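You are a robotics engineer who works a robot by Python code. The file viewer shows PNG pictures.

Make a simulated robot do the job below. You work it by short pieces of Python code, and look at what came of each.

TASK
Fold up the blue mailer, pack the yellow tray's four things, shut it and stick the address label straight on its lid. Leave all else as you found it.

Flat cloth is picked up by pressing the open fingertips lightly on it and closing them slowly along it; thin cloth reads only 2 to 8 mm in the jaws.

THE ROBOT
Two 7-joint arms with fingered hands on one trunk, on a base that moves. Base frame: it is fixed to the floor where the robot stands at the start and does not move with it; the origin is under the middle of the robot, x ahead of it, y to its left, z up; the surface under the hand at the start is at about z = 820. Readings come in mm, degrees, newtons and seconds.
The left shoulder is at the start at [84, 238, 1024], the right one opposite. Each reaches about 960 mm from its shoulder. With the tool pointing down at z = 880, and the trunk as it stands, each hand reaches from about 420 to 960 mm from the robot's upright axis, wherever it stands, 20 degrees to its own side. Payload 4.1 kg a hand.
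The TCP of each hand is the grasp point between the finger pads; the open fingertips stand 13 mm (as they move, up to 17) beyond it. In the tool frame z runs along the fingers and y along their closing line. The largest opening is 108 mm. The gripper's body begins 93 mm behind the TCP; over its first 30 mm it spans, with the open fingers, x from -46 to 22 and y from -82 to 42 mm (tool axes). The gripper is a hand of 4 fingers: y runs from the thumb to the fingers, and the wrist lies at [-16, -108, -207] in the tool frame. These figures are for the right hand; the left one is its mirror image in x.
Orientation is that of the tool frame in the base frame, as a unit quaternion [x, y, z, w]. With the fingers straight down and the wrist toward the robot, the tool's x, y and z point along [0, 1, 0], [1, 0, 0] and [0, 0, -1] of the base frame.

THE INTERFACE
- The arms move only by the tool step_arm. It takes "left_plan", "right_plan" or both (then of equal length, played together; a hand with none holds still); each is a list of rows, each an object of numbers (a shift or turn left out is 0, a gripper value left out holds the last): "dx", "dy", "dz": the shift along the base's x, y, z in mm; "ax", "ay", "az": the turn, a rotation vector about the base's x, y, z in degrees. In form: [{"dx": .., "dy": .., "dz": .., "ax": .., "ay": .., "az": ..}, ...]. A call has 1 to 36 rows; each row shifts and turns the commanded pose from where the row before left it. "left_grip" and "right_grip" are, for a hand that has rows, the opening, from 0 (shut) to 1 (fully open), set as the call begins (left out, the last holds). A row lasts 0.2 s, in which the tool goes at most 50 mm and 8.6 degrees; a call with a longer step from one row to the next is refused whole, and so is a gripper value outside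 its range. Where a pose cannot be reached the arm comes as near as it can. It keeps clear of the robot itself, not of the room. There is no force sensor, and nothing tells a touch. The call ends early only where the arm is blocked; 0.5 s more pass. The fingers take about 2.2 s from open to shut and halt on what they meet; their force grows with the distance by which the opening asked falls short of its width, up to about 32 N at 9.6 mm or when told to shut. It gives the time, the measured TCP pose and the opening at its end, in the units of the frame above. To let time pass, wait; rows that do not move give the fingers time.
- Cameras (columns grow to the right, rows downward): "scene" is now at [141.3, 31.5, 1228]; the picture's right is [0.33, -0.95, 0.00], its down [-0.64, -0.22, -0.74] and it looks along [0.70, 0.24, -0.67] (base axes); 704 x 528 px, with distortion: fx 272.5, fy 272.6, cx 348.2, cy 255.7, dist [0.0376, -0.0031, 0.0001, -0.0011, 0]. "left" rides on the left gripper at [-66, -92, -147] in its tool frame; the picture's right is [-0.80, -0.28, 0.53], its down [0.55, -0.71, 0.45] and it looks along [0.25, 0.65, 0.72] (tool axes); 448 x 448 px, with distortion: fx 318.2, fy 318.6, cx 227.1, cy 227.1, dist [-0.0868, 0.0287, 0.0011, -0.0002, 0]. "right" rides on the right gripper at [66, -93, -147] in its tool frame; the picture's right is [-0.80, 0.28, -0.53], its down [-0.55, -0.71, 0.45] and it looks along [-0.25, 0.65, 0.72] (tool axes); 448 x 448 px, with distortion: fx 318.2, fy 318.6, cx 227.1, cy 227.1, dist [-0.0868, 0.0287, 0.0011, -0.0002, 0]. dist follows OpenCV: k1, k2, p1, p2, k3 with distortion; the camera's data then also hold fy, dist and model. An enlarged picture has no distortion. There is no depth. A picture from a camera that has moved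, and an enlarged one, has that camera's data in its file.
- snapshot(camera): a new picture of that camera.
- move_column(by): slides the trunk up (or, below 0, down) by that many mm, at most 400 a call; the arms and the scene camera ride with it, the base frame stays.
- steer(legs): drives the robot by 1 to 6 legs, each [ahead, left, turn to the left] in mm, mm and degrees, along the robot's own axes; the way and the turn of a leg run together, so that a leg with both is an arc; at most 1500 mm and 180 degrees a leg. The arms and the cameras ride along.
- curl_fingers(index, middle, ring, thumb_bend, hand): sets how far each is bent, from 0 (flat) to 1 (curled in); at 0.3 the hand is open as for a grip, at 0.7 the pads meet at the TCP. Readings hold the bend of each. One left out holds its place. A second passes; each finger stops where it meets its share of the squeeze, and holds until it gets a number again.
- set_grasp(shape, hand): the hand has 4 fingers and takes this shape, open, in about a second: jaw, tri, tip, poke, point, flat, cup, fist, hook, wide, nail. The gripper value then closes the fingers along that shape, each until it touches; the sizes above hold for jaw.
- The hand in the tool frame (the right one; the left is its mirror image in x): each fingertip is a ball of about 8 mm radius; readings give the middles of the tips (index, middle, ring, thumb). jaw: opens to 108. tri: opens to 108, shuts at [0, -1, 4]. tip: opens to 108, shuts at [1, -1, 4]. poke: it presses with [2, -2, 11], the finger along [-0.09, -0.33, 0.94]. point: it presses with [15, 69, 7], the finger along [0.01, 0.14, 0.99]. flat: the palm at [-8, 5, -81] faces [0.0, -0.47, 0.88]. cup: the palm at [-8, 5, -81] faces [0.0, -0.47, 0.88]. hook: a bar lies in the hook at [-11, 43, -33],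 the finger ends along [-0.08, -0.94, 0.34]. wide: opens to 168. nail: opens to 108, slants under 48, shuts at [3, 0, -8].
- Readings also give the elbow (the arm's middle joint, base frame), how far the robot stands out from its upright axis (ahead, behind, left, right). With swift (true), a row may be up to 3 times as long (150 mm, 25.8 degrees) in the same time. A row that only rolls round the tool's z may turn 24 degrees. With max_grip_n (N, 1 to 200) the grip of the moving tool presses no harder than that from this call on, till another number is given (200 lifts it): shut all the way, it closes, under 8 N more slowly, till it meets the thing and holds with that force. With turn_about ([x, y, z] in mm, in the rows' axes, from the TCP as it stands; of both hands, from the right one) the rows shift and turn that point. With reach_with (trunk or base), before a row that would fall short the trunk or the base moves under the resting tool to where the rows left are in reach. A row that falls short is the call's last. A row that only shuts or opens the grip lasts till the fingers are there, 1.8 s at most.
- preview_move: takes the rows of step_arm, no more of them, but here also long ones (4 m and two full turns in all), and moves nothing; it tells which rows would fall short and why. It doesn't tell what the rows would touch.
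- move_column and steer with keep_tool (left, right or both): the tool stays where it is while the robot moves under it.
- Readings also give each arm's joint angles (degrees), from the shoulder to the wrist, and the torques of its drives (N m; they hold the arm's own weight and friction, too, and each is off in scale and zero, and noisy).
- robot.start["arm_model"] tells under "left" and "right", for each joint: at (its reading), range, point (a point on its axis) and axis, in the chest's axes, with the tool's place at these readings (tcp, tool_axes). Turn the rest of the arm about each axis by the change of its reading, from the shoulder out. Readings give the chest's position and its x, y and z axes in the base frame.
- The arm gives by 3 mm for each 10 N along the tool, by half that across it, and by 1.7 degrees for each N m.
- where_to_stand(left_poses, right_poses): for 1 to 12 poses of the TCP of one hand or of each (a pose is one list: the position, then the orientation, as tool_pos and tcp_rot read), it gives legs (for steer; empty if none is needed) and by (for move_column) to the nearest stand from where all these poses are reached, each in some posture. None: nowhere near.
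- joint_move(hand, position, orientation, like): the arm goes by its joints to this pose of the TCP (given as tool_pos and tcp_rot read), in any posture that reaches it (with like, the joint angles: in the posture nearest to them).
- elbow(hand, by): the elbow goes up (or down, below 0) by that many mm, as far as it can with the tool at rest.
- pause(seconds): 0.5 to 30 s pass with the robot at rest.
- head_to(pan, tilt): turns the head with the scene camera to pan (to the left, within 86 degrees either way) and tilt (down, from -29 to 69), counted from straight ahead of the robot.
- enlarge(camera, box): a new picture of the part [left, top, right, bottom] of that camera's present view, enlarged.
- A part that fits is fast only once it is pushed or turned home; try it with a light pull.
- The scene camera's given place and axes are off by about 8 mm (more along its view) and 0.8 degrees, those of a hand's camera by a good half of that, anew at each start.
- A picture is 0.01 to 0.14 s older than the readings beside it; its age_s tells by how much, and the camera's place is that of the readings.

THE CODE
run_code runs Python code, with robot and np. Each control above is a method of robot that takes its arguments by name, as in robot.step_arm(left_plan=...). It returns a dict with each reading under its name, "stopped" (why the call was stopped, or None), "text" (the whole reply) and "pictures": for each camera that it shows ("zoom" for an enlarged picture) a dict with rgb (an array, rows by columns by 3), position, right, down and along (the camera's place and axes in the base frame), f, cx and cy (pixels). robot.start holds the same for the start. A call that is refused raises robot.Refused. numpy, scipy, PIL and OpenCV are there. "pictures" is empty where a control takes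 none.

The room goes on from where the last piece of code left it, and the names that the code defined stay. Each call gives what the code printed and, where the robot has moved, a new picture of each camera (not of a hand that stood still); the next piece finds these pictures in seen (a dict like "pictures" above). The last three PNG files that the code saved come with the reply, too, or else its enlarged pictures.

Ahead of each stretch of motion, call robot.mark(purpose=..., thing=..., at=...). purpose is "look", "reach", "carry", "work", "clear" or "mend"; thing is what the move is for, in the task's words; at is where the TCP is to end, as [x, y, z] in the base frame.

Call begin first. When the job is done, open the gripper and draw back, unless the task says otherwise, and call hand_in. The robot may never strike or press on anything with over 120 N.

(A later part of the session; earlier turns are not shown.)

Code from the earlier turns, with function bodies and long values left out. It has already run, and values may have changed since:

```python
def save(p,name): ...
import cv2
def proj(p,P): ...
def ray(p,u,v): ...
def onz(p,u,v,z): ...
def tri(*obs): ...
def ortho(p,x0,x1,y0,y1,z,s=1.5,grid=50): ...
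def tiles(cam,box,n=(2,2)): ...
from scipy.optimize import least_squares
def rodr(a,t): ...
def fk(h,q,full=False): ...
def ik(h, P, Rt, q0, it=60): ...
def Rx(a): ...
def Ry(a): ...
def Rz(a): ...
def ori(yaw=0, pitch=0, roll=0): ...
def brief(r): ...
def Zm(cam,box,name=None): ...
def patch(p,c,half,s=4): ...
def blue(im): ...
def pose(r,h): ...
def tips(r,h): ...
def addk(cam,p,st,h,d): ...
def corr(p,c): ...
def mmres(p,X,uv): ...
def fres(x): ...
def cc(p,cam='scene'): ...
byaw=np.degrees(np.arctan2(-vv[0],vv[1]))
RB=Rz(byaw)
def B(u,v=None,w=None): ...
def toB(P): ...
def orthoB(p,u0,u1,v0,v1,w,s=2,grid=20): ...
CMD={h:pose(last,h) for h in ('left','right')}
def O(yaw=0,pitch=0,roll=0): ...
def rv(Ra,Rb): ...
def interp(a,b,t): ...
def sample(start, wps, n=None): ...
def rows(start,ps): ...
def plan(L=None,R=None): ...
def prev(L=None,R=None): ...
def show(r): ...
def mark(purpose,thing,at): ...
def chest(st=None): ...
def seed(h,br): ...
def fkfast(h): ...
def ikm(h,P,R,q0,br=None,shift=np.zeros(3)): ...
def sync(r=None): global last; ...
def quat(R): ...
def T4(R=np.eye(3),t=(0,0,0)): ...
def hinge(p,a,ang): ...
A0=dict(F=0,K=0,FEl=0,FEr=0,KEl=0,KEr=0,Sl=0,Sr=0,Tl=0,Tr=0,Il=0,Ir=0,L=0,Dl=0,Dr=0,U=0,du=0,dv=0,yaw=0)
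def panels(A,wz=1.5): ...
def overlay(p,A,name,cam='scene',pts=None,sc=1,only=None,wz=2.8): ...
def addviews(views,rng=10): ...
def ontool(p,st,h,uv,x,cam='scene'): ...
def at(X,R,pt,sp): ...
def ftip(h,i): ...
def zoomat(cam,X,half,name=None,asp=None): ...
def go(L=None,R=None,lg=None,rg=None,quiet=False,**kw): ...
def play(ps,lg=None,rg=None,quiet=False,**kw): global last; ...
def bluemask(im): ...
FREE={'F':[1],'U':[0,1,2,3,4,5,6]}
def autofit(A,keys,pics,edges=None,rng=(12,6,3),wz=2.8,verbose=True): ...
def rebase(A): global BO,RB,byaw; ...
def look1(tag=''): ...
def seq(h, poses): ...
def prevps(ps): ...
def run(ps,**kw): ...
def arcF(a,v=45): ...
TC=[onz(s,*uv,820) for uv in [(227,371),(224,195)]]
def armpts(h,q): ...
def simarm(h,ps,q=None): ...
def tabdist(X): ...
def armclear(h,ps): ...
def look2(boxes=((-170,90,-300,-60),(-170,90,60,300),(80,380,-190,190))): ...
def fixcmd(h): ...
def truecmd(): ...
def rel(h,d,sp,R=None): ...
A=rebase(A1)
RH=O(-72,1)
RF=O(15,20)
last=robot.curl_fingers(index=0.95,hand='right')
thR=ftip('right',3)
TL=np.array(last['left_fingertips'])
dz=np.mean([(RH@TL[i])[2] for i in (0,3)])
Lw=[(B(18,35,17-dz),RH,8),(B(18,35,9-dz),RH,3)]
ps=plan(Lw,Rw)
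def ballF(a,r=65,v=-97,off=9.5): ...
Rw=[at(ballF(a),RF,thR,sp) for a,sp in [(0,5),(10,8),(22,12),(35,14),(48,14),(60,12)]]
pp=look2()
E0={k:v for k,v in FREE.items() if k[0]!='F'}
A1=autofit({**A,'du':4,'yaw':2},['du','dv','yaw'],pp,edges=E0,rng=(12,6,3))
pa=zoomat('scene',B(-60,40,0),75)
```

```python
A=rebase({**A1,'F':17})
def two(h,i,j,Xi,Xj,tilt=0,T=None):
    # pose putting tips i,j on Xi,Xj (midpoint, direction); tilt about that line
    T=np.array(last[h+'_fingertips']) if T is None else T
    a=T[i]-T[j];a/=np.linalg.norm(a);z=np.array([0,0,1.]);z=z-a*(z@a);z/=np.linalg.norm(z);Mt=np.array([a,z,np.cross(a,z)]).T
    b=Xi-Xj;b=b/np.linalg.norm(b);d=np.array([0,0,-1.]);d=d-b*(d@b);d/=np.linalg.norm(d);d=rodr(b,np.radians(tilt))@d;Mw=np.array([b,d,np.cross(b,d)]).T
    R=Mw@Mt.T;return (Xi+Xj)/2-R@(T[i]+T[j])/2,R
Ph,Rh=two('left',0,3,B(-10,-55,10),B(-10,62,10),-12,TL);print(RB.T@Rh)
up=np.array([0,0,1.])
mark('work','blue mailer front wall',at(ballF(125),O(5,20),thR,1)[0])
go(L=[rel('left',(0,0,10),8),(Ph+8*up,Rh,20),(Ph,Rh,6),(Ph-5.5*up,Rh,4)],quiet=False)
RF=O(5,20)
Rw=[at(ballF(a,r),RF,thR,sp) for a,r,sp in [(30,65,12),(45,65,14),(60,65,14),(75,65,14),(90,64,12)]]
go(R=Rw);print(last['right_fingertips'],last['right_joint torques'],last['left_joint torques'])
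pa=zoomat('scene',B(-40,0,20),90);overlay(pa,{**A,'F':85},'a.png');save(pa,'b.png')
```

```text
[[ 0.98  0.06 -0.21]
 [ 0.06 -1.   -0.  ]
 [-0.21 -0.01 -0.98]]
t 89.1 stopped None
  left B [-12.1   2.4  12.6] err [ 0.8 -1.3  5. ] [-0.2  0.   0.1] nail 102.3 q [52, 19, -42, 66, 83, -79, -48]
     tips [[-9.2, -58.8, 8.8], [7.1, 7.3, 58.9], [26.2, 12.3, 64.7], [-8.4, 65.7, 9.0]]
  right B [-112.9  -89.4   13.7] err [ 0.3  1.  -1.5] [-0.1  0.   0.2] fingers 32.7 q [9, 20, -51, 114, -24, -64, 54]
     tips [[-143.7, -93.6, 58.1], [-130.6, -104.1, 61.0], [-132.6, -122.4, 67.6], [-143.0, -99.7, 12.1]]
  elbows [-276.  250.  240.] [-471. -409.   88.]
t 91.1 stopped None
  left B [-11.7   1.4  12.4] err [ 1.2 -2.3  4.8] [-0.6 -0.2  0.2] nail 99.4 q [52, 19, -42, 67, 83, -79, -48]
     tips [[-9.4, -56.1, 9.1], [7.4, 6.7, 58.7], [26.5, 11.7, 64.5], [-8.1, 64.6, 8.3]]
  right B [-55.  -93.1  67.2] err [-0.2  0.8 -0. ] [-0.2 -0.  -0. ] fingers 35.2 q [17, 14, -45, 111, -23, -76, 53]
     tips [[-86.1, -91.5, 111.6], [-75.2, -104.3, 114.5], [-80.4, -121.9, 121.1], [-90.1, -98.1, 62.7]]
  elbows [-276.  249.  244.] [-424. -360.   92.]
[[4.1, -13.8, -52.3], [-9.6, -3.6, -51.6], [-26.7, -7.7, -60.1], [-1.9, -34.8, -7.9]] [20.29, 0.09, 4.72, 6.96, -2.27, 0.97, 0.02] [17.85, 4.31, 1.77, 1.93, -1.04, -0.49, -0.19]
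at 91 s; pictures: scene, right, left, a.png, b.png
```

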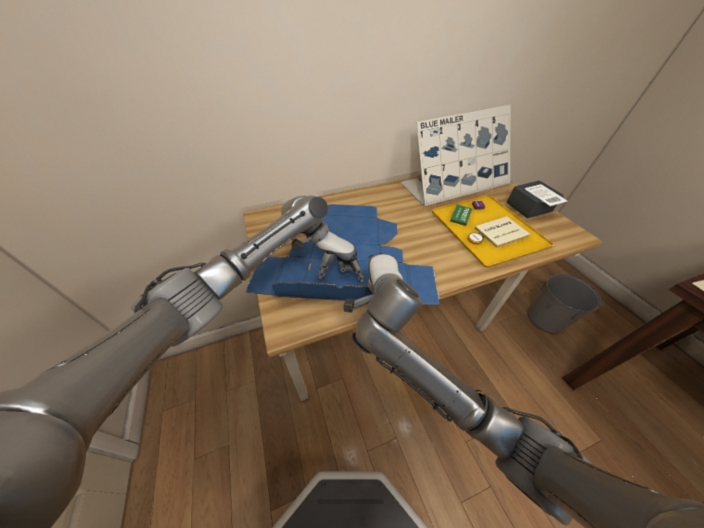

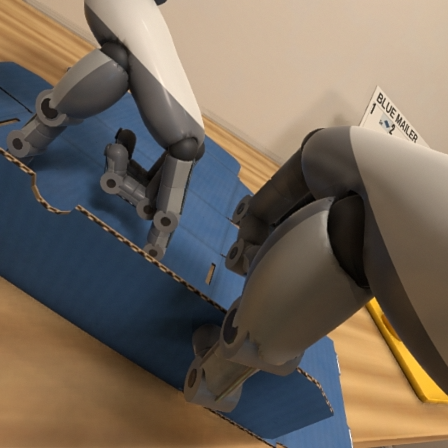

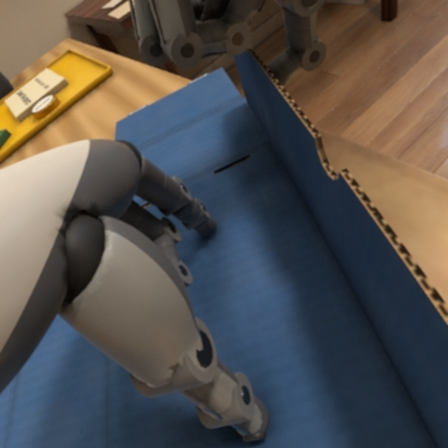

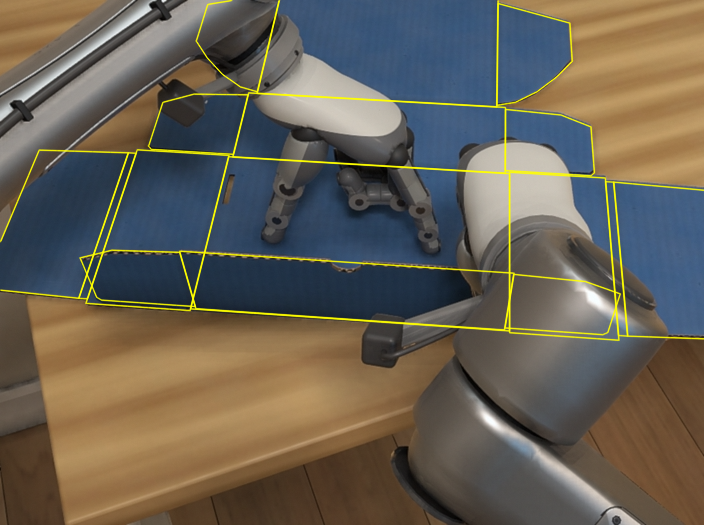

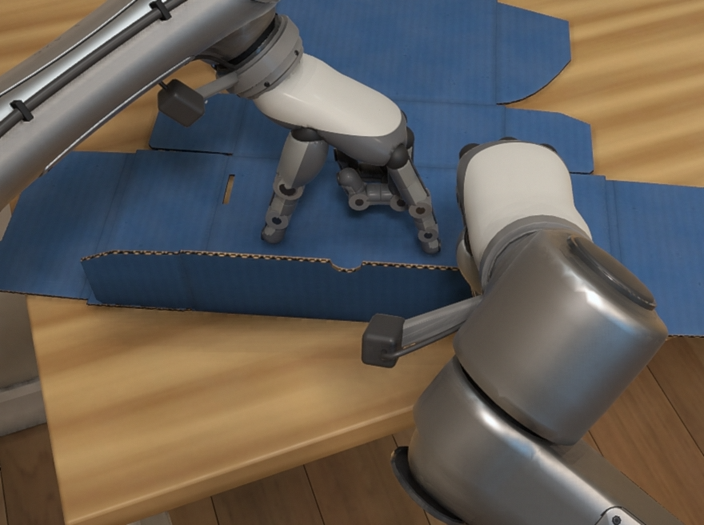

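```python
go(R=[at(ballF(a,r),RF,thR,sp) for a,r,sp in [(103,64,12),(116,64,12),(130,64,8)]])
print(last['right_fingertips'])
pa=zoomat('scene',B(-40,0,20),90);overlay(pa,{**A,'F':125},'a.png')
go(R=[at(ballF(a,r),RF,thR,sp) for a,r,sp in [(112,64,14),(95,64,14),(78,64,14)]])
print(last['right_fingertips'])
pb=zoomat('scene',B(-40,0,20),90);overlay(pb,{**A,'F':90},'b.png');save(pb,'c.png')
```

```text
t 94.9 stopped None
  left B [-11.2   1.1  14. ] err [ 1.7 -2.6  6.4] [-0.6 -0.2  0.2] nail 96.8 q [52, 19, -42, 67, 83, -79, -48]
     tips [[-8.3, -55.3, 9.6], [7.8, 6.4, 60.3], [27.0, 11.4, 66.1], [-8.2, 62.0, 11.7]]
  right B [-12.7 -92.5  59.8] err [-1.2  1.4  1.5] [-0.  -0.  -0.2] fingers 34.3 q [21, 14, -43, 104, -20, -72, 54]
     tips [[-43.8, -91.0, 104.2], [-32.8, -103.8, 107.1], [-38.1, -121.4, 113.6], [-47.5, -97.7, 56.9]]
  elbows [-278.  246.  246.] [-397. -358.  103.]
[[4.1, -13.8, -52.3], [-9.6, -3.6, -51.6], [-26.7, -7.7, -60.1], [-2.3, -34.0, -9.3]]
t 97.0 stopped None
  left B [-11.1   1.1  14. ] err [ 1.8 -2.5  6.4] [-0.6 -0.2  0.2] nail 96.7 q [52, 19, -42, 67, 83, -79, -48]
     tips [[-8.2, -55.3, 9.6], [7.9, 6.4, 60.3], [27.1, 11.4, 66.1], [-8.1, 62.0, 11.7]]
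  right B [-68.3 -94.   63.9] err [-0.3 -0.1  0.1] [-0.1 -0.1 -0. ] fingers 32.6 q [15, 14, -46, 113, -24, -76, 54]
     tips [[-99.5, -92.5, 108.3], [-88.5, -105.3, 111.1], [-93.7, -122.9, 117.7], [-99.2, -97.5, 62.1]]
  elbows [-276.  250.  243.] [-432. -367.   88.]
[[4.1, -13.8, -52.3], [-9.6, -3.6, -51.6], [-26.7, -7.7, -60.1], [-0.8, -29.8, -9.0]]
at 97 s; pictures: scene, right, a.png, b.png, c.png
```

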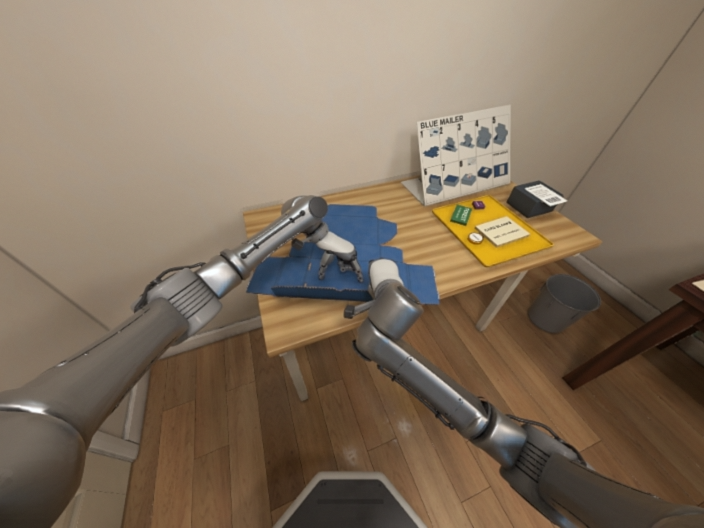

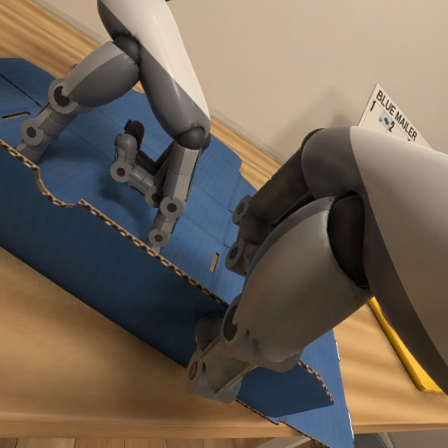

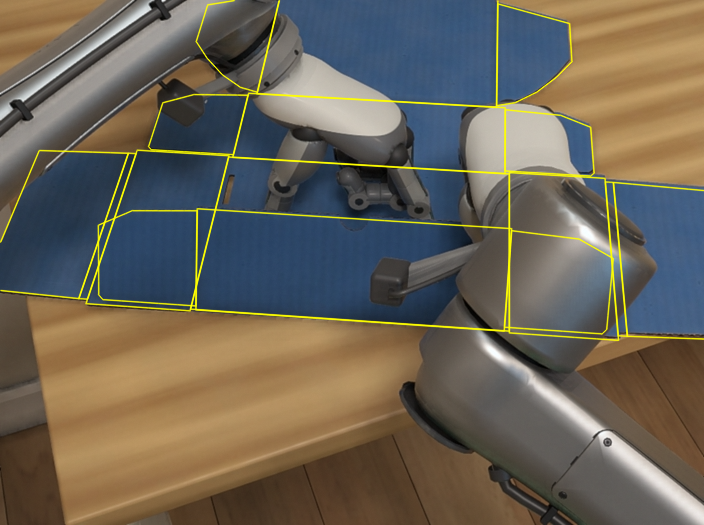

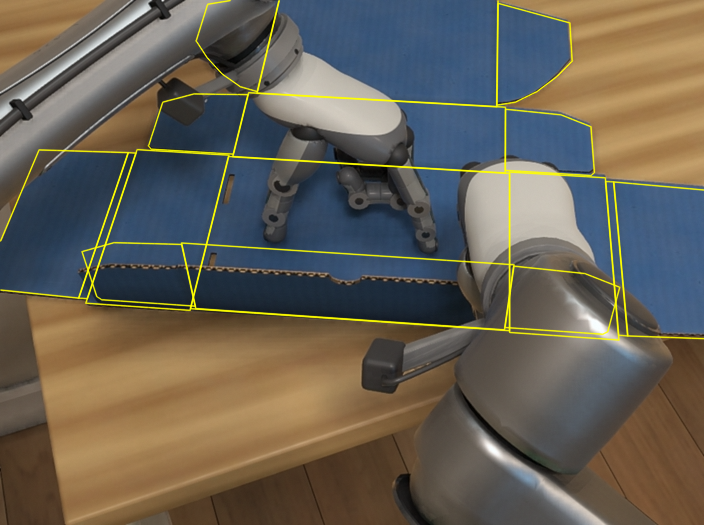

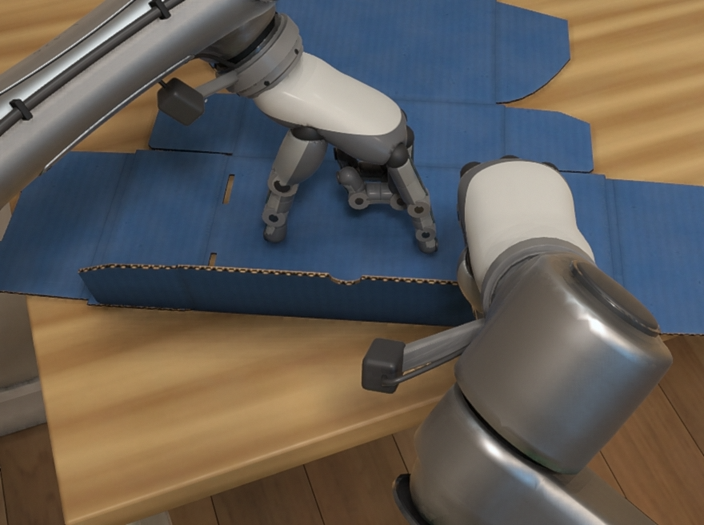

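```python
go(R=[at(ballF(a,r),RF,thR,sp) for a,r,sp in [(64,65,14),(50,65,14)]])
def fitpts(A,keys,picks,wz=1.5):
    A={**A0,**A}
    def f(x):
        Pn=panels({**A,**dict(zip(keys,x))},wz);return np.concatenate([mmres(cc(p,cam),B(Pn[n][i]),np.array(uv,float)) for p,cam,n,i,uv in picks])
    s=least_squares(f,[A[k]+.01 for k in keys]);A.update(zip(keys,s.x));print({k:round(float(A[k]),1) for k in keys},s.fun.round(1));return A
pb=zoomat('scene',B(-40,0,20),90);overlay(pb,{**A,'F':70},'b.png');save(pb,'c.png')
pl=Zm('left',[200,0,448,248],'a.png')
```

```text
t 101.2 stopped None
  left B [-11.2   1.1  14.1] err [ 1.7 -2.6  6.5] [-0.6 -0.2  0.2] nail 97.0 q [52, 19, -42, 67, 83, -79, -48]
     tips [[-8.4, -53.0, 9.6], [7.8, 6.4, 60.4], [27.0, 11.4, 66.2], [-8.2, 62.0, 11.8]]
  right B [-94.5 -93.3  46.6] err [-0.1  0.6 -0.3] [-0.1  0.1 -0. ] fingers 32.3 q [12, 15, -49, 114, -28, -76, 56]
     tips [[-125.5, -91.8, 91.1], [-114.5, -104.6, 93.9], [-119.8, -122.2, 100.5], [-125.4, -96.8, 44.9]]
  elbows [-276.  250.  243.] [-456. -374.   82.]
at 102 s; pictures: scene, right, b.png, c.png, a.png
```

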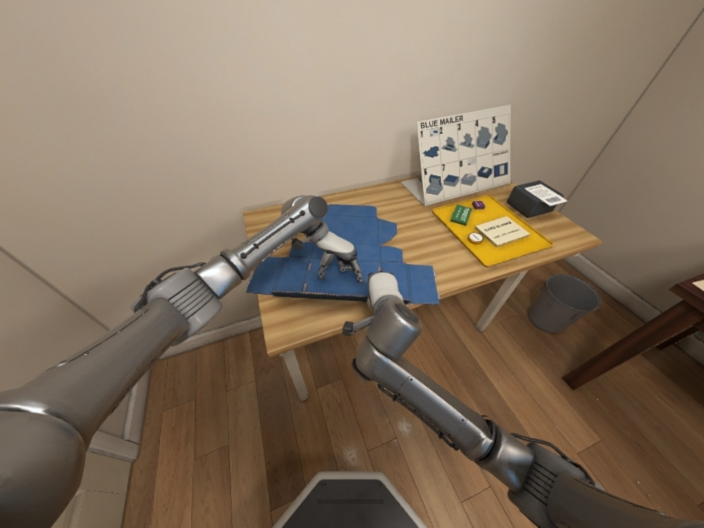

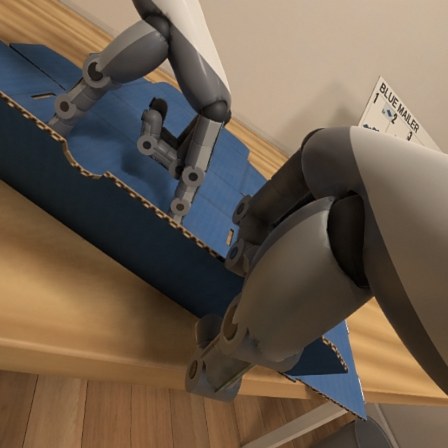

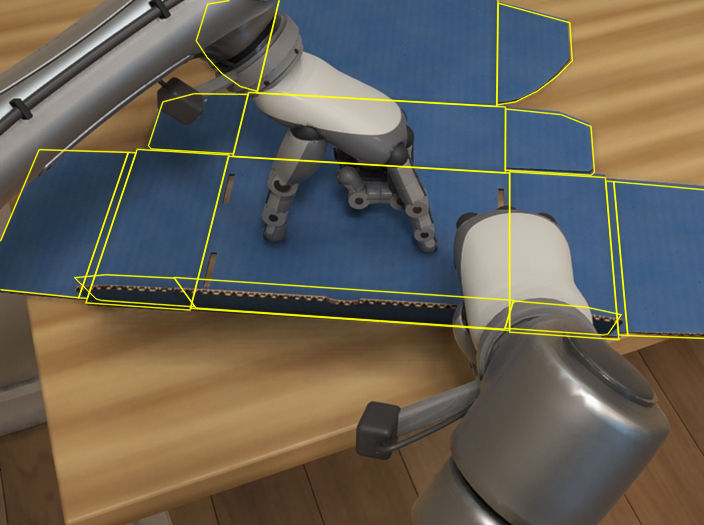

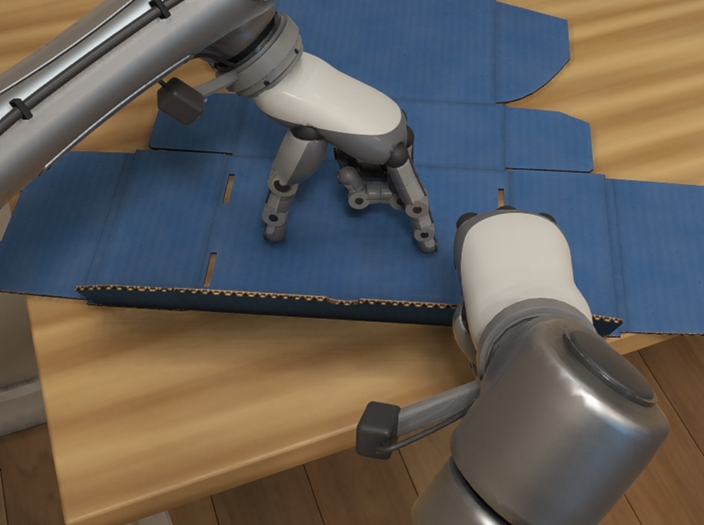

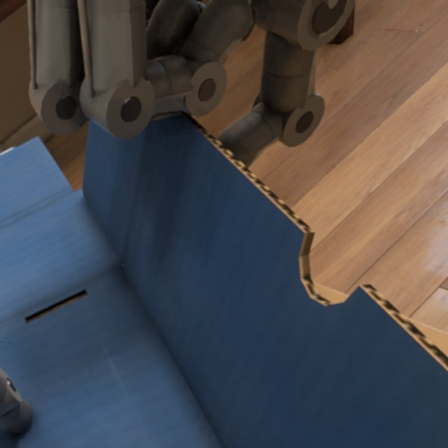

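```python
A['F']=63
def ballFi(a,v,r=62,off=9.5):
    a=np.radians(a);return B(-76.5-r*np.cos(a)+off*np.sin(a),v,1.5+r*np.sin(a)+off*np.cos(a))
TL=np.array(last['left_fingertips'])
def LP(a,sp): return (*two('left',0,3,ballFi(a,-55),ballFi(a,61),-12,TL),sp)
Lw=[rel('left',(-5,0,30),14),LP(85,25),LP(66,12)]
Rw=[(B(-125,-125,75),O(8,18),25),(B(-70,-260,140),O(50,10),40),(B(90,-330,110),O(85,8),40)]
ps=plan(Lw,Rw);print(armclear('left',ps['left']),armclear('right',ps['right']))
print(toB([735,200,820]),toB([700,185,820]),toB([388,130,820]))
mark('reach','blue mailer back wall',Rw[-1][0])
go(L=Lw,R=Rw)
last=robot.set_grasp(shape='flat',hand='right');print(last['right_fingertips'])
mark('work','blue mailer (tip its rear up)',LP(25,1)[0])
go(L=[LP(52,9),LP(38,9),LP(25,7)])
pa=zoomat('scene',B(100,-80,40),130,'a.png');FH=zoomat('scene',CMD['right'][0]+[0,0,70],75,'b.png');STF=last
```

```text
(214, array([ 53.,  36., -57.,  96.,  93., -66., -31.])) (271, array([ 52.,  47., -36.,  62., 104., -77., -68.]))
[ 413.19 -283.87    0.  ] [ 382.71 -306.7     0.  ] [  92.48 -433.73    0.  ]
t 106.2 stopped None
  left B [-95.9  -1.7  65.3] err [-0.  -1.3 -0.2] [ 0.2  0.  -0. ] nail 102.9 q [43, 29, -41, 97, 82, -80, -30]
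     tips [[-93.3, -57.4, 60.8], [-76.7, 4.4, 111.4], [-57.6, 9.6, 117.1], [-93.3, 59.1, 60.4]]
  right B [  93.7 -332.1  111.4] err [ 3.7 -2.1  1.4] [ 0.1 -0.1  0.2] fingers 32.3 q [52, 48, -36, 64, 105, -76, -68]
     tips [[87.8, -352.7, 161.2], [102.3, -343.7, 162.0], [118.9, -350.4, 169.8], [92.0, -362.8, 116.1]]
  elbows [-326.  321.  222.] [-247. -511.  329.]
[[11.5, 96.6, -20.1], [-12.4, 112.0, -18.0], [-35.1, 96.4, -16.7], [12.8, 50.4, -25.9]]
t 108.7 stopped None
  left B [-132.3   -1.6   40.2] err [-0.7 -1.3  0.4] [ 0.2  0.  -0.1] nail 103.0 q [38, 30, -43, 103, 79, -78, -29]
     tips [[-129.7, -57.4, 35.7], [-113.1, 4.4, 86.3], [-93.9, 9.6, 92.0], [-129.5, 59.2, 35.3]]
  right B [  94.  -332.2  111.2] err [ 4.  -2.2  1.2] [ 0.1 -0.1  0.2] flat 0.0 q [52, 48, -36, 64, 105, -76, -68]
     tips [[89.3, -231.7, 153.1], [114.4, -222.4, 148.6], [137.9, -235.0, 152.0], [84.3, -282.8, 148.2]]
  elbows [-346.  329.  202.] [-247. -511.  329.]
at 109 s; pictures: scene, right, left, a.png, b.png
```

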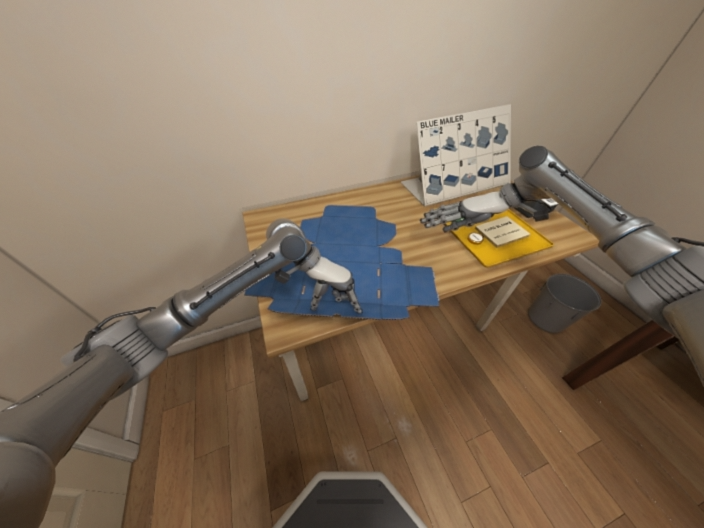

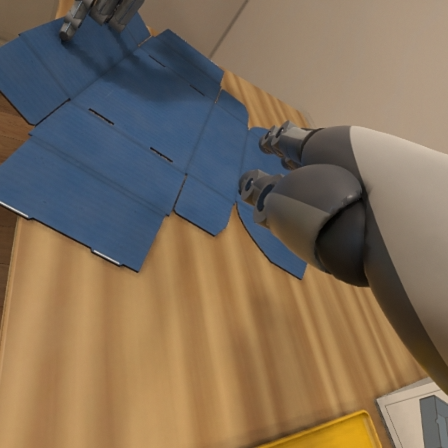

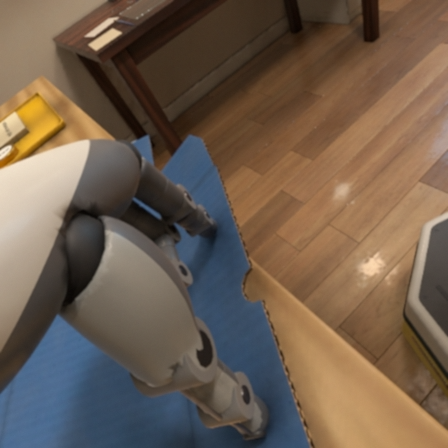

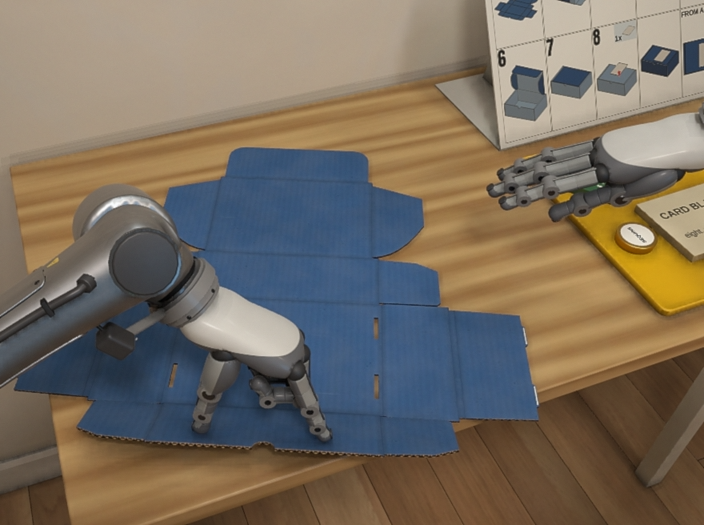

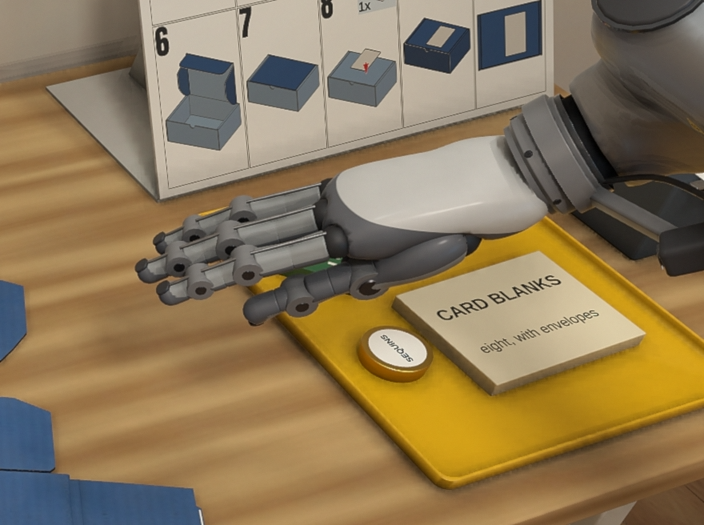

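```python
A0['tilt']=0;A0['roll']=0
_pan=panels
def panels(A,wz=1.5):
    a=dict(A0);a.update(A);out=_pan({**a,'du':0,'dv':0,'yaw':0},wz)
    G=T4(Rz(a['yaw']),(a['du'],a['dv'],0))@hinge((-76.5 if a['tilt']>0 else 76.5,0,0),(0,-1,0),a['tilt'])@hinge((0,116 if a['roll']<0 else -116,0),(1,0,0),a['roll'])
    return {n:P@G[:3,:3].T+G[:3,3] for n,P in out.items()}
pp=look2();pr=Zm('right',[0,20,300,320])
A1=autofit({**A,'F':25,'tilt':0.5},['du','dv','yaw','tilt','K','F'],pp+[('right',pr)],rng=(8,5,3))
overlay(pp[2][1],A1,'a.png');overlay(pr,A1,'b.png','right',sc=2)
for n,uv,x in [('ix tip',(168,293),11.5),('ix DIP',(201,290),20),('ix PIP',(249,274),22),('ix MCP',(336,243),20),('th tip',(257,310),13),('th IP',(305,308),22),('th MCP',(370,289),25),('th base',(460,250),15),('back',(500,140),-25),('flange top',(555,97),-16),('flange bot',(530,218),20)]:
    print(n,ontool(FH,STF,'right',uv,x))
```

```text
{'du': -6.0, 'dv': 1.5, 'yaw': 0.8, 'tilt': -0.7, 'K': 0.7, 'F': 27.4} n 258 med 0.41
ix tip [ 11.5  107.03 -24.63]
ix DIP [ 20.    92.56 -38.41]
ix PIP [ 22.    72.14 -58.14]
ix MCP [ 20.    35.57 -89.41]
th tip [ 13.    54.4  -27.52]
th IP [ 22.    33.19 -43.19]
th MCP [ 25.     7.02 -67.88]
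th base [ 15.   -30.17 -98.58]
back [ -25.    -35.17 -145.45]
flange top [ -16.    -43.28 -180.29]
flange bot [  20.    -50.35 -130.1 ]
at 109 s; pictures: a.png, b.png
```

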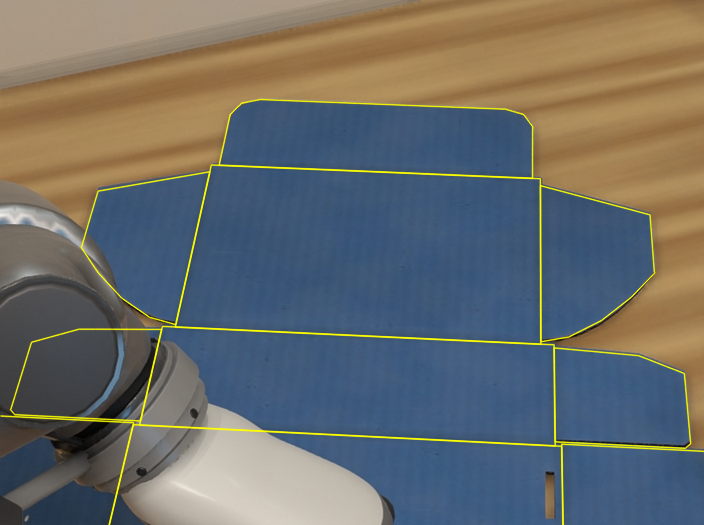

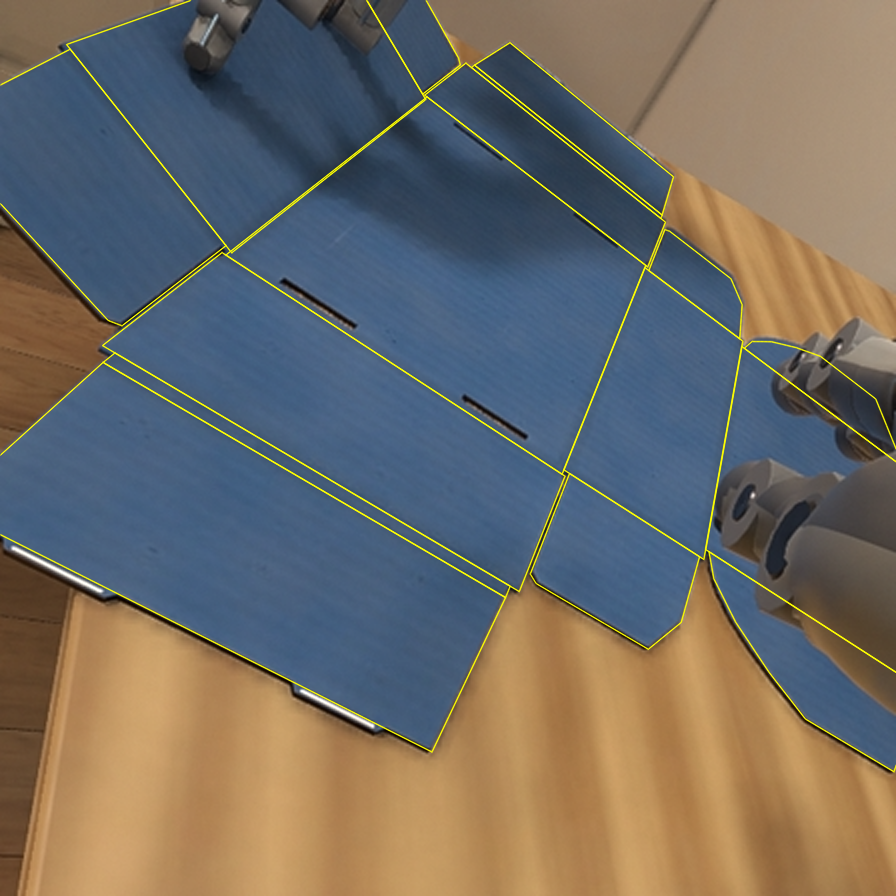

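```python
A1=autofit({**A,'F':27,'du':-5},['du','dv','yaw','F'],pp,rng=(8,5,3));A=rebase(A1);print([toB(t) for t in TC])
truecmd()
def LP(a,sp,dv=0,r=58,off=9.5): return (*two('left',0,3,ballFi(a,-57+dv,r,off),ballFi(a,59+dv,r,off),-12,TL),sp)
mid=ftip('right',1)
def RP(u,v,w,yaw,sp,pitch=3): return at(B(u,v,w),O(yaw,pitch),mid,sp)
Lw=[LP(14,6,5),LP(2,6,12),LP(0,3,13,off=5)]
Rw=[RP(-70,-290,70,58,35),RP(-92,-274,5,45,25),RP(-86,-268,-13,45,10)]
ps=plan(Lw,Rw);print(armclear('left',ps['left']),armclear('right',ps['right']))
mark('reach','blue mailer back wall',Rw[-1][0])
go(L=Lw,R=Rw)
pp=look2();A1=autofit({**A,'F':0,'tilt':0.5},['du','dv','yaw','tilt'],pp,rng=(10,5,3))
pa=zoomat('scene',B(0,-150,0),100);overlay(pa,A1,'a.png',pts=tips(last,'right'))
```

```text
{'du': -5.0, 'dv': 1.4, 'yaw': 0.7, 'F': 28.2} n 176 med 0.28
[array([-235.34,  161.78,    0.  ]), array([310.89, 409.57,   0.  ]), array([ 230.16, -853.74,    0.  ])]
left cmd offset [-0.4  0.4  1.1]
right cmd offset [ 0.4  0.2 -0.1]
(206, array([ 45.,  39., -59., 102.,  87., -62., -30.])) (286, array([ -2.,  59., -35., 122.,  40., -41.,   6.]))
t 112.3 stopped None
  left B [-135.5    8.8   14.4] err [ 1.8 -1.8  4.4] [ 1.1 -0.3 -0. ] nail 97.6 q [36, 30, -44, 102, 77, -77, -30]
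     tips [[-132.7, -48.1, 10.6], [-116.6, 14.1, 60.7], [-97.4, 19.2, 66.6], [-132.7, 65.2, 11.1]]
  right B [-174.1 -340.7  -40.4] err [ 0.4 -0.  -0.1] [0.  0.1 0.3] flat 0.0 q [-2, 59, -34, 122, 40, -41, 6]
     tips [[-110.8, -258.3, -7.6], [-85.9, -267.6, -13.2], [-75.7, -292.1, -8.9], [-147.6, -294.4, -7.9]]
  elbows [-354.  338.  190.] [-529. -623.  235.]
{'du': -2.3, 'dv': -0.1, 'yaw': 0.5, 'tilt': -0.1} n 190 med 0.34
at 114 s; pictures: scene, right, left, a.png
```

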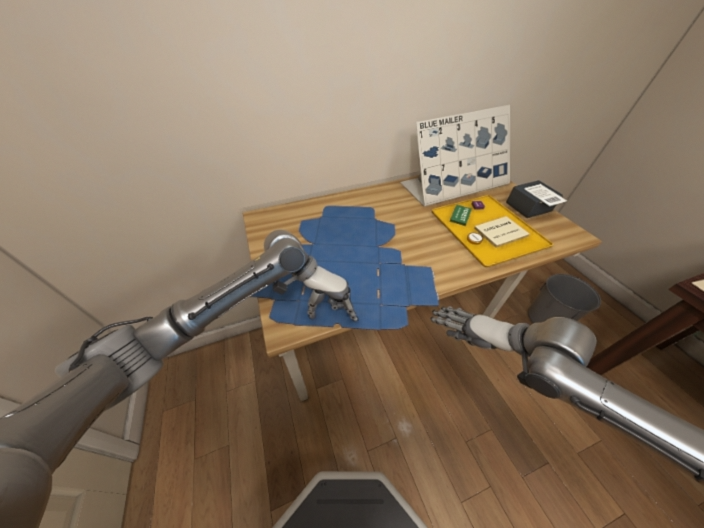

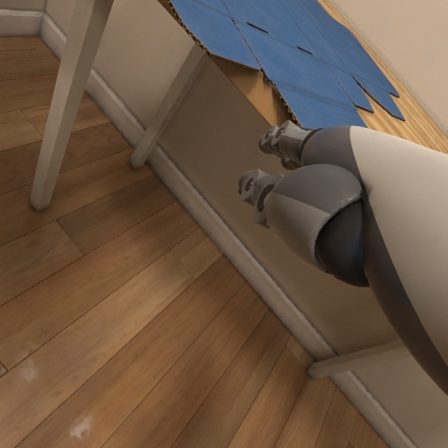

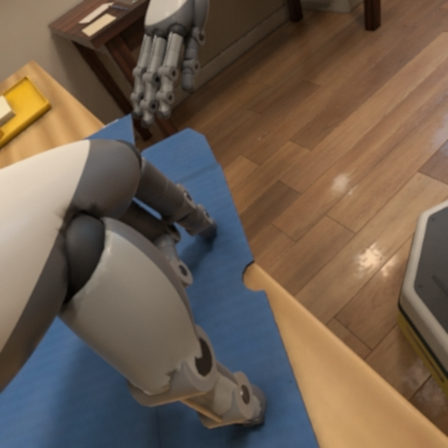

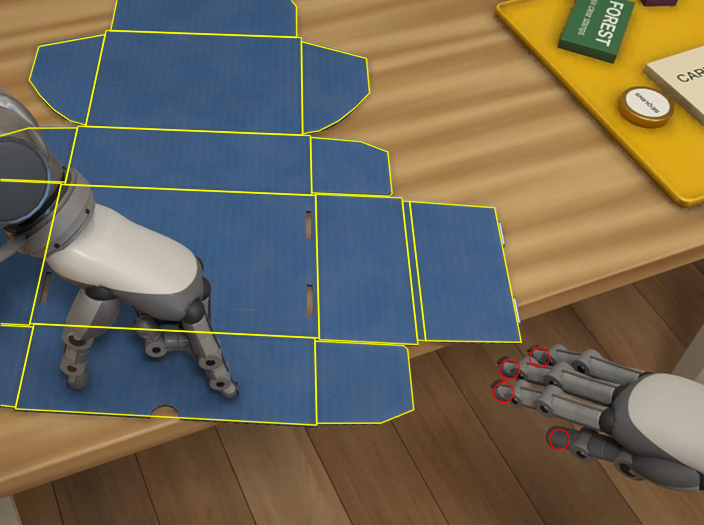

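```python
A=rebase({**A1,'tilt':0})
Rw=[RP(-60,-251,-12,45,10),RP(-57,-249,5,47,8),RP(-50,-247,13,52,10),RP(0,-243,13,78,20),RP(45,-240,13,90,20)]
mark('work','blue mailer (lift its rear)',Rw[-1][0])
go(R=Rw)
pa=zoomat('scene',B(80,-120,20),100,'a.png')
```

```text
t 117.7 stopped None
  left B [-132.8   11.3   13.5] err [ 2.2 -0.6  3.5] [ 1.3 -0.3 -0.1] nail 99.1 q [36, 30, -44, 102, 77, -77, -30]
     tips [[-131.0, -47.5, 9.5], [-113.8, 16.3, 59.9], [-94.6, 21.1, 65.7], [-129.9, 70.9, 10.3]]
  right B [  35.1 -354.   -13.7] err [ 1.3 -0.   0.6] [ 0.6 -0.1  0.1] flat 0.0 q [44, 47, -43, 65, 104, -71, -78]
     tips [[21.7, -251.3, 20.2], [46.5, -241.2, 15.5], [70.4, -250.5, 19.0], [21.1, -302.8, 19.3]]
  elbows [-349.  343.  192.] [-279. -517.  286.]
at 118 s; pictures: scene, right, a.png
```

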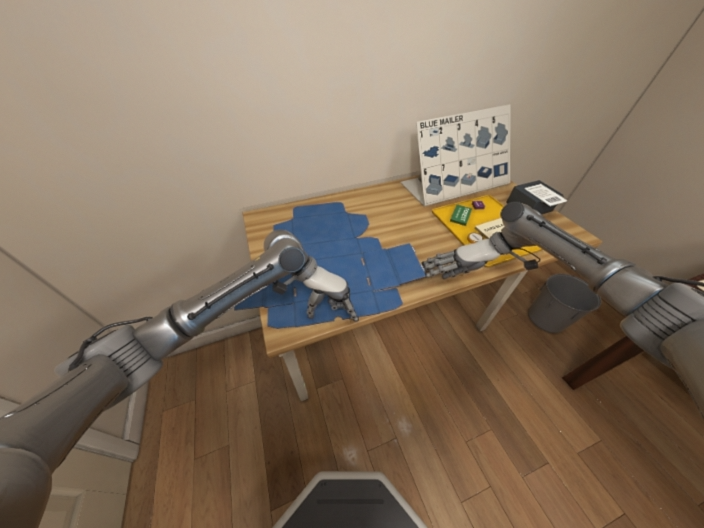

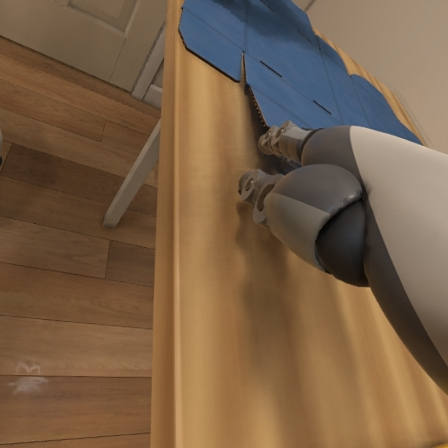

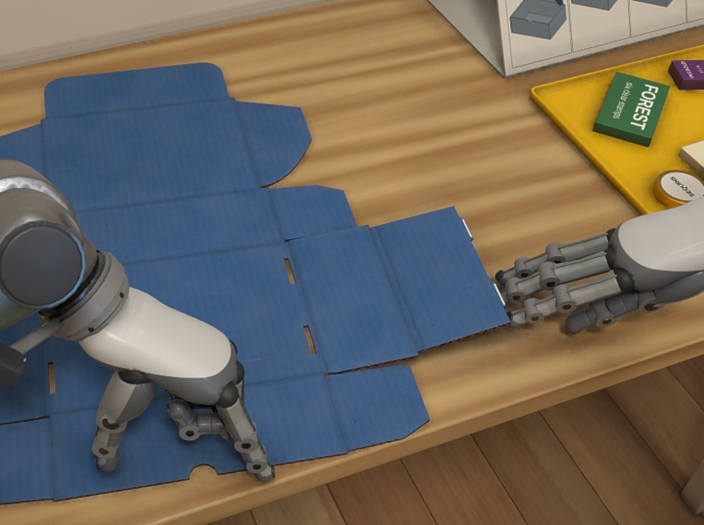

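```python
A1=fitpts({**A,'yaw':15,'dv':30,'Sr':8},['du','dv','yaw','Sr','tilt'],[(pa,'scene','Ir',1,(510,324)),(pa,'scene','Ir',2,(456,207)),(pa,'scene','F',1,(346,455)),(pa,'scene','KEr',3,(345,189)),(pa,'scene','L',1,(233,97)),(pa,'scene','L',2,(40,119)),(pa,'scene','Dr',5,(301,107)),(pa,'scene','F',2,(54,498))],2.8)
pp=look2(((-170,120,-260,-20),(-200,90,60,330),(80,380,-130,300)));A1=autofit(A1,['du','dv','yaw','Sr','Ir','tilt'],pp,rng=(6,3));A=rebase(A1);show(last)
print([toB(t) for t in TC],toB(chest()[0]),byaw)
pz=zoomat('scene',B(-30,-250,10),59);overlay(pz,A,'a.png',pts=tips(last,'right'))
pr=Zm('right',[215,70,335,190]);overlay(pr,A,'b.png','right',sc=1.5);overlay(pp[1][1],A,'c.png')
```

```text
{'du': 16.5, 'dv': 35.9, 'yaw': 13.7, 'Sr': 8.4, 'tilt': 0.2} [ 0.8 -0.3 -1.3  0.3  0.5 -1.6 -1.3  1.5  1.3 -0.5  0.9 -0.7 -0.5 -0.1 -0.4  1.5]
{'du': 17.0, 'dv': 35.9, 'yaw': 13.8, 'Sr': 6.7, 'Ir': 5.0, 'tilt': -0.1} n 149 med 0.29
t 117.7 stopped None
  left B [-151.3   11.9   13.5] err [ 2.  -1.1  3.5] [ 1.2 -0.6 -0.1] nail 99.1 q [36, 30, -44, 102, 77, -77, -30]
     tips [[-163.6, -45.6, 9.5], [-131.7, 12.2, 59.9], [-111.9, 12.3, 65.7], [-134.3, 69.1, 10.3]]
  right B [ -75.7 -382.9  -13.7] err [ 1.2 -0.3  0.6] [ 0.5 -0.2  0.1] flat 0.0 q [44, 47, -43, 65, 104, -71, -78]
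     tips [[-64.0, -280.0, 20.2], [-37.6, -276.1, 15.5], [-16.6, -290.9, 19.0], [-76.9, -329.9, 19.3]]
[array([-210.81,  183.75,    0.  ]), array([379.78, 288.5 ,   0.  ]), array([ -11.4 , -915.43,    0.  ])] [-665.7    59.57  446.5 ] 1.4430059209101014
at 122 s; pictures: a.png, b.png, c.png
```

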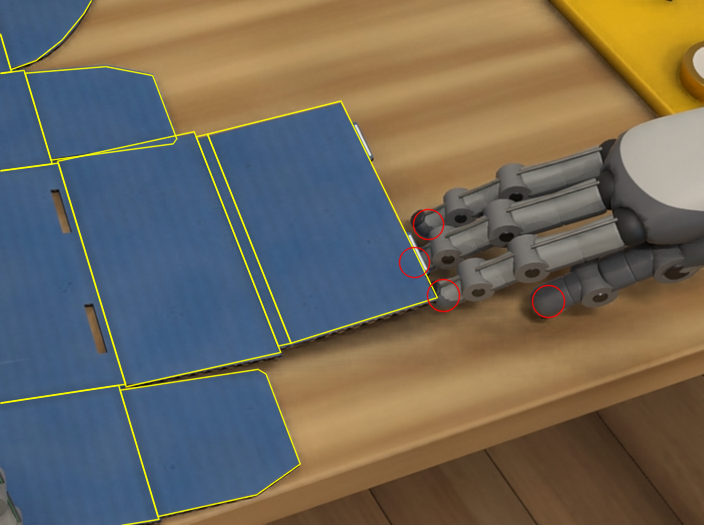

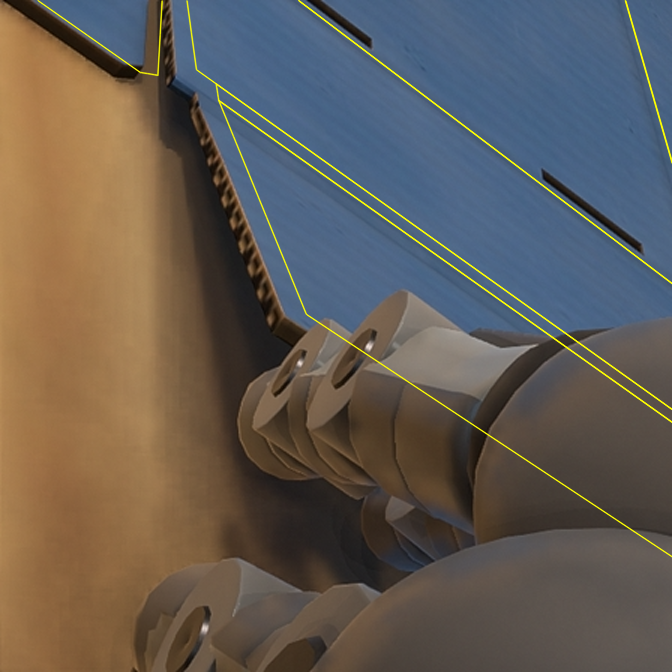

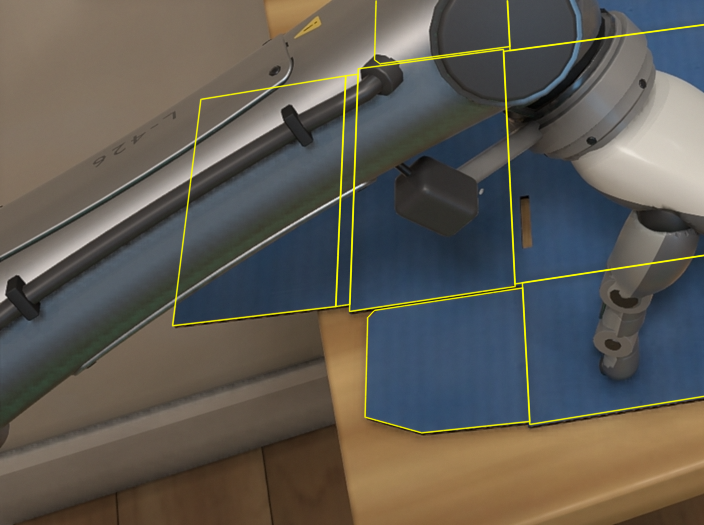

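```python
from matplotlib.path import Path
Pn=panels({});g=np.array([(u,v) for u in np.arange(-160,380,6.) for v in np.arange(-280,281,6.)])
ins=np.zeros(len(g),bool)
for n,P in Pn.items(): ins|=Path(P[:,:2]).contains_points(g)
g=g[ins];cm=g.mean(0);rho=np.linalg.norm(g-cm,axis=1).mean();print(cm,rho,len(g)*36e-6)
def simpush(c,d,n=60):
    c=np.array(c,float);pos=cm.copy();th=0
    for k in range(n):
        R=Rz(np.degrees(th))[:2,:2];r=R@(c-cm);vp=np.array(d)/n;pr=np.array([-r[1],r[0]])
        f=np.linalg.solve(np.eye(2)+np.outer(pr,pr)/rho**2,vp);pos+=f;th+=pr@f/rho**2
    R=Rz(np.degrees(th))[:2,:2];o=pos-R@cm
    tc=[R.T@(toB(t)[:2]-o) for t in TC];e=lambda u:tc[0][1]+(u-tc[0][0])*(tc[1][1]-tc[0][1])/(tc[1][0]-tc[0][0])
    return o.round(),round(np.degrees(th),1),'edge at u=120,-76:',round(e(120)),round(e(-76)),'corner',tc[0].round()
for c,d in [((105,-185),(0,90)),((105,-185),(15,90)),((115,-185),(0,100)),((125,-185),(10,100)),((130,-185),(20,105))]: print(c,d,simpush(c,d))
```

```text
Traceback (most recent call last):
  File "code51", line 2, in <module>
    from matplotlib.path import Path
ModuleNotFoundError: No module named 'matplotlib'
at 122 s; pictures: none, as the robot has not moved
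```

```python
Pn=panels({});g=np.array([(u,v) for u in np.arange(-160,380,6.) for v in np.arange(-280,281,6.)])
ins=np.array([any(cv2.pointPolygonTest(P[:,:2].astype(np.float32),(float(a),float(b)),False)>=0 for P in Pn.values()) for a,b in g])
g=g[ins];cm=g.mean(0);rho=np.linalg.norm(g-cm,axis=1).mean();print(cm,rho,len(g)*36e-6)
def simpush(c,d,n=60):
    c=np.array(c,float);pos=cm.copy();th=0
    for k in range(n):
        R=Rz(np.degrees(th))[:2,:2];r=R@(c-cm);vp=np.array(d)/n;pr=np.array([-r[1],r[0]])
        f=np.linalg.solve(np.eye(2)+np.outer(pr,pr)/rho**2,vp);pos+=f;th+=pr@f/rho**2
    R=Rz(np.degrees(th))[:2,:2];o=pos-R@cm
    tc=[R.T@(toB(t)[:2]-o) for t in TC];e=lambda u:tc[0][1]+(u-tc[0][0])*(tc[1][1]-tc[0][1])/(tc[1][0]-tc[0][0])
    return o.round(),round(np.degrees(th),1),'edge at u=120,-76:',round(e(120)),round(e(-76)),'corner',tc[0].round()
for c,d in [((105,-185),(0,90)),((105,-185),(15,90)),((115,-185),(0,100)),((105,-185),(-15,90)),((95,-185),(-20,90)),((95,-185),(0,90))]: print(c,d,simpush(c,d))
```

```text
[78.35 -0.66] 174.7996041058362 0.198612
(105, -185) (0, 90) (array([-8., 85.]), np.float64(2.4), 'edge at u=120,-76:', 150, 123, 'corner', array([-199.,  107.]))
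(105, -185) (15, 90) (array([-1., 80.]), np.float64(5.1), 'edge at u=120,-76:', 150, 133, 'corner', array([-200.,  122.]))
(115, -185) (0, 100) (array([-12.,  92.]), np.float64(3.7), 'edge at u=120,-76:', 139, 117, 'corner', array([-193.,  104.]))
(105, -185) (-15, 90) (array([-14.,  91.]), np.float64(-0.4), 'edge at u=120,-76:', 150, 114, 'corner', array([-198.,   92.]))
(95, -185) (-20, 90) (array([-13.,  94.]), np.float64(-2.2), 'edge at u=120,-76:', 152, 110, 'corner', array([-201.,   83.]))
(95, -185) (0, 90) (array([-5., 87.]), np.float64(1.5), 'edge at u=120,-76:', 150, 121, 'corner', array([-203.,  102.]))
at 122 s; pictures: none, as the robot has not moved
```

```python
truecmd()
mid=ftip('right',1)
Lw=[rel('left',(8,0,30),12),rel('left',(15,10,75),20),(B(-110,150,170),O(-80,0),35)]
Rw=[RP(-38,-292,11,76,8),RP(-25,-296,35,74,15,0),RP(110,-205,32,62,35,-3),RP(116,-199,14,60,10,-3),RP(116,-198,4,60,5,-3)]
ps=plan(Lw,Rw);print(armclear('left',ps['left']),armclear('right',ps['right']))
mark('reach','blue mailer (back ear tip)',Rw[-1][0])
go(L=Lw,R=Rw)
pp=look2(((-170,120,-260,-20),(-200,90,60,330),(80,380,-130,300)));E0={k:v for k,v in FREE.items() if k[0]!='F'}
A1=autofit({**A,'Sr':0,'Ir':0,'tilt':0},['du','dv','yaw'],pp,edges=E0,rng=(8,4,3));A=rebase(A1);show(last)
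overlay(pp[0][1],{**A,'F':45},'a.png',pts=tips(last,'right'));save(pp[0][1],'b.png')
```

```text
left cmd offset [-0.1 -0.9  0.1]
right cmd offset [ 0.1 -0.2  0.3]
(213, array([ 43.,  66., -46., 127.,  80., -58.,  -6.])) (184, array([ 57.,  27., -43.,  43.,  86., -64., -61.]))
t 128.3 stopped None
  left B [-111.7  150.   168.8] err [-1.7  0.  -1.2] [-0.1 -0.1  0. ] nail 103.0 q [30, 52, -25, 128, 75, -78, -9]
     tips [[-101.2, 91.1, 164.9], [-103.3, 155.7, 218.1], [-86.4, 162.6, 227.8], [-115.5, 211.3, 166.6]]
  right B [  50.1 -293.   -11.6] err [ 2.  -0.9  0.5] [ 0.5 -0.3 -0. ] flat 0.0 q [58, 30, -49, 45, 92, -61, -60]
     tips [[91.4, -195.8, 10.2], [117.0, -198.1, 5.2], [134.2, -218.8, 10.1], [65.4, -239.0, 16.0]]
  elbows [-312.  518.  258.] [-319. -356.  299.]
{'du': -0.1, 'dv': -1.0, 'yaw': 0.2} n 117 med 0.52
t 128.3 stopped None
  left B [-111.2  151.4  168.8] err [-1.7  0.1 -1.2] [-0.1 -0.1  0. ] nail 103.0 q [30, 52, -25, 128, 75, -78, -9]
     tips [[-100.8, 92.4, 164.9], [-102.7, 157.0, 218.1], [-85.9, 163.8, 227.8], [-114.7, 212.7, 166.6]]
  right B [  49.4 -292.1  -11.6] err [ 2.  -0.9  0.5] [ 0.5 -0.3 -0. ] flat 0.0 q [58, 30, -49, 45, 92, -61, -60]
     tips [[91.0, -195.1, 10.2], [116.5, -197.5, 5.2], [133.6, -218.2, 10.1], [64.8, -238.2, 16.0]]
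at 128 s; pictures: scene, right, left, a.png, b.png
```

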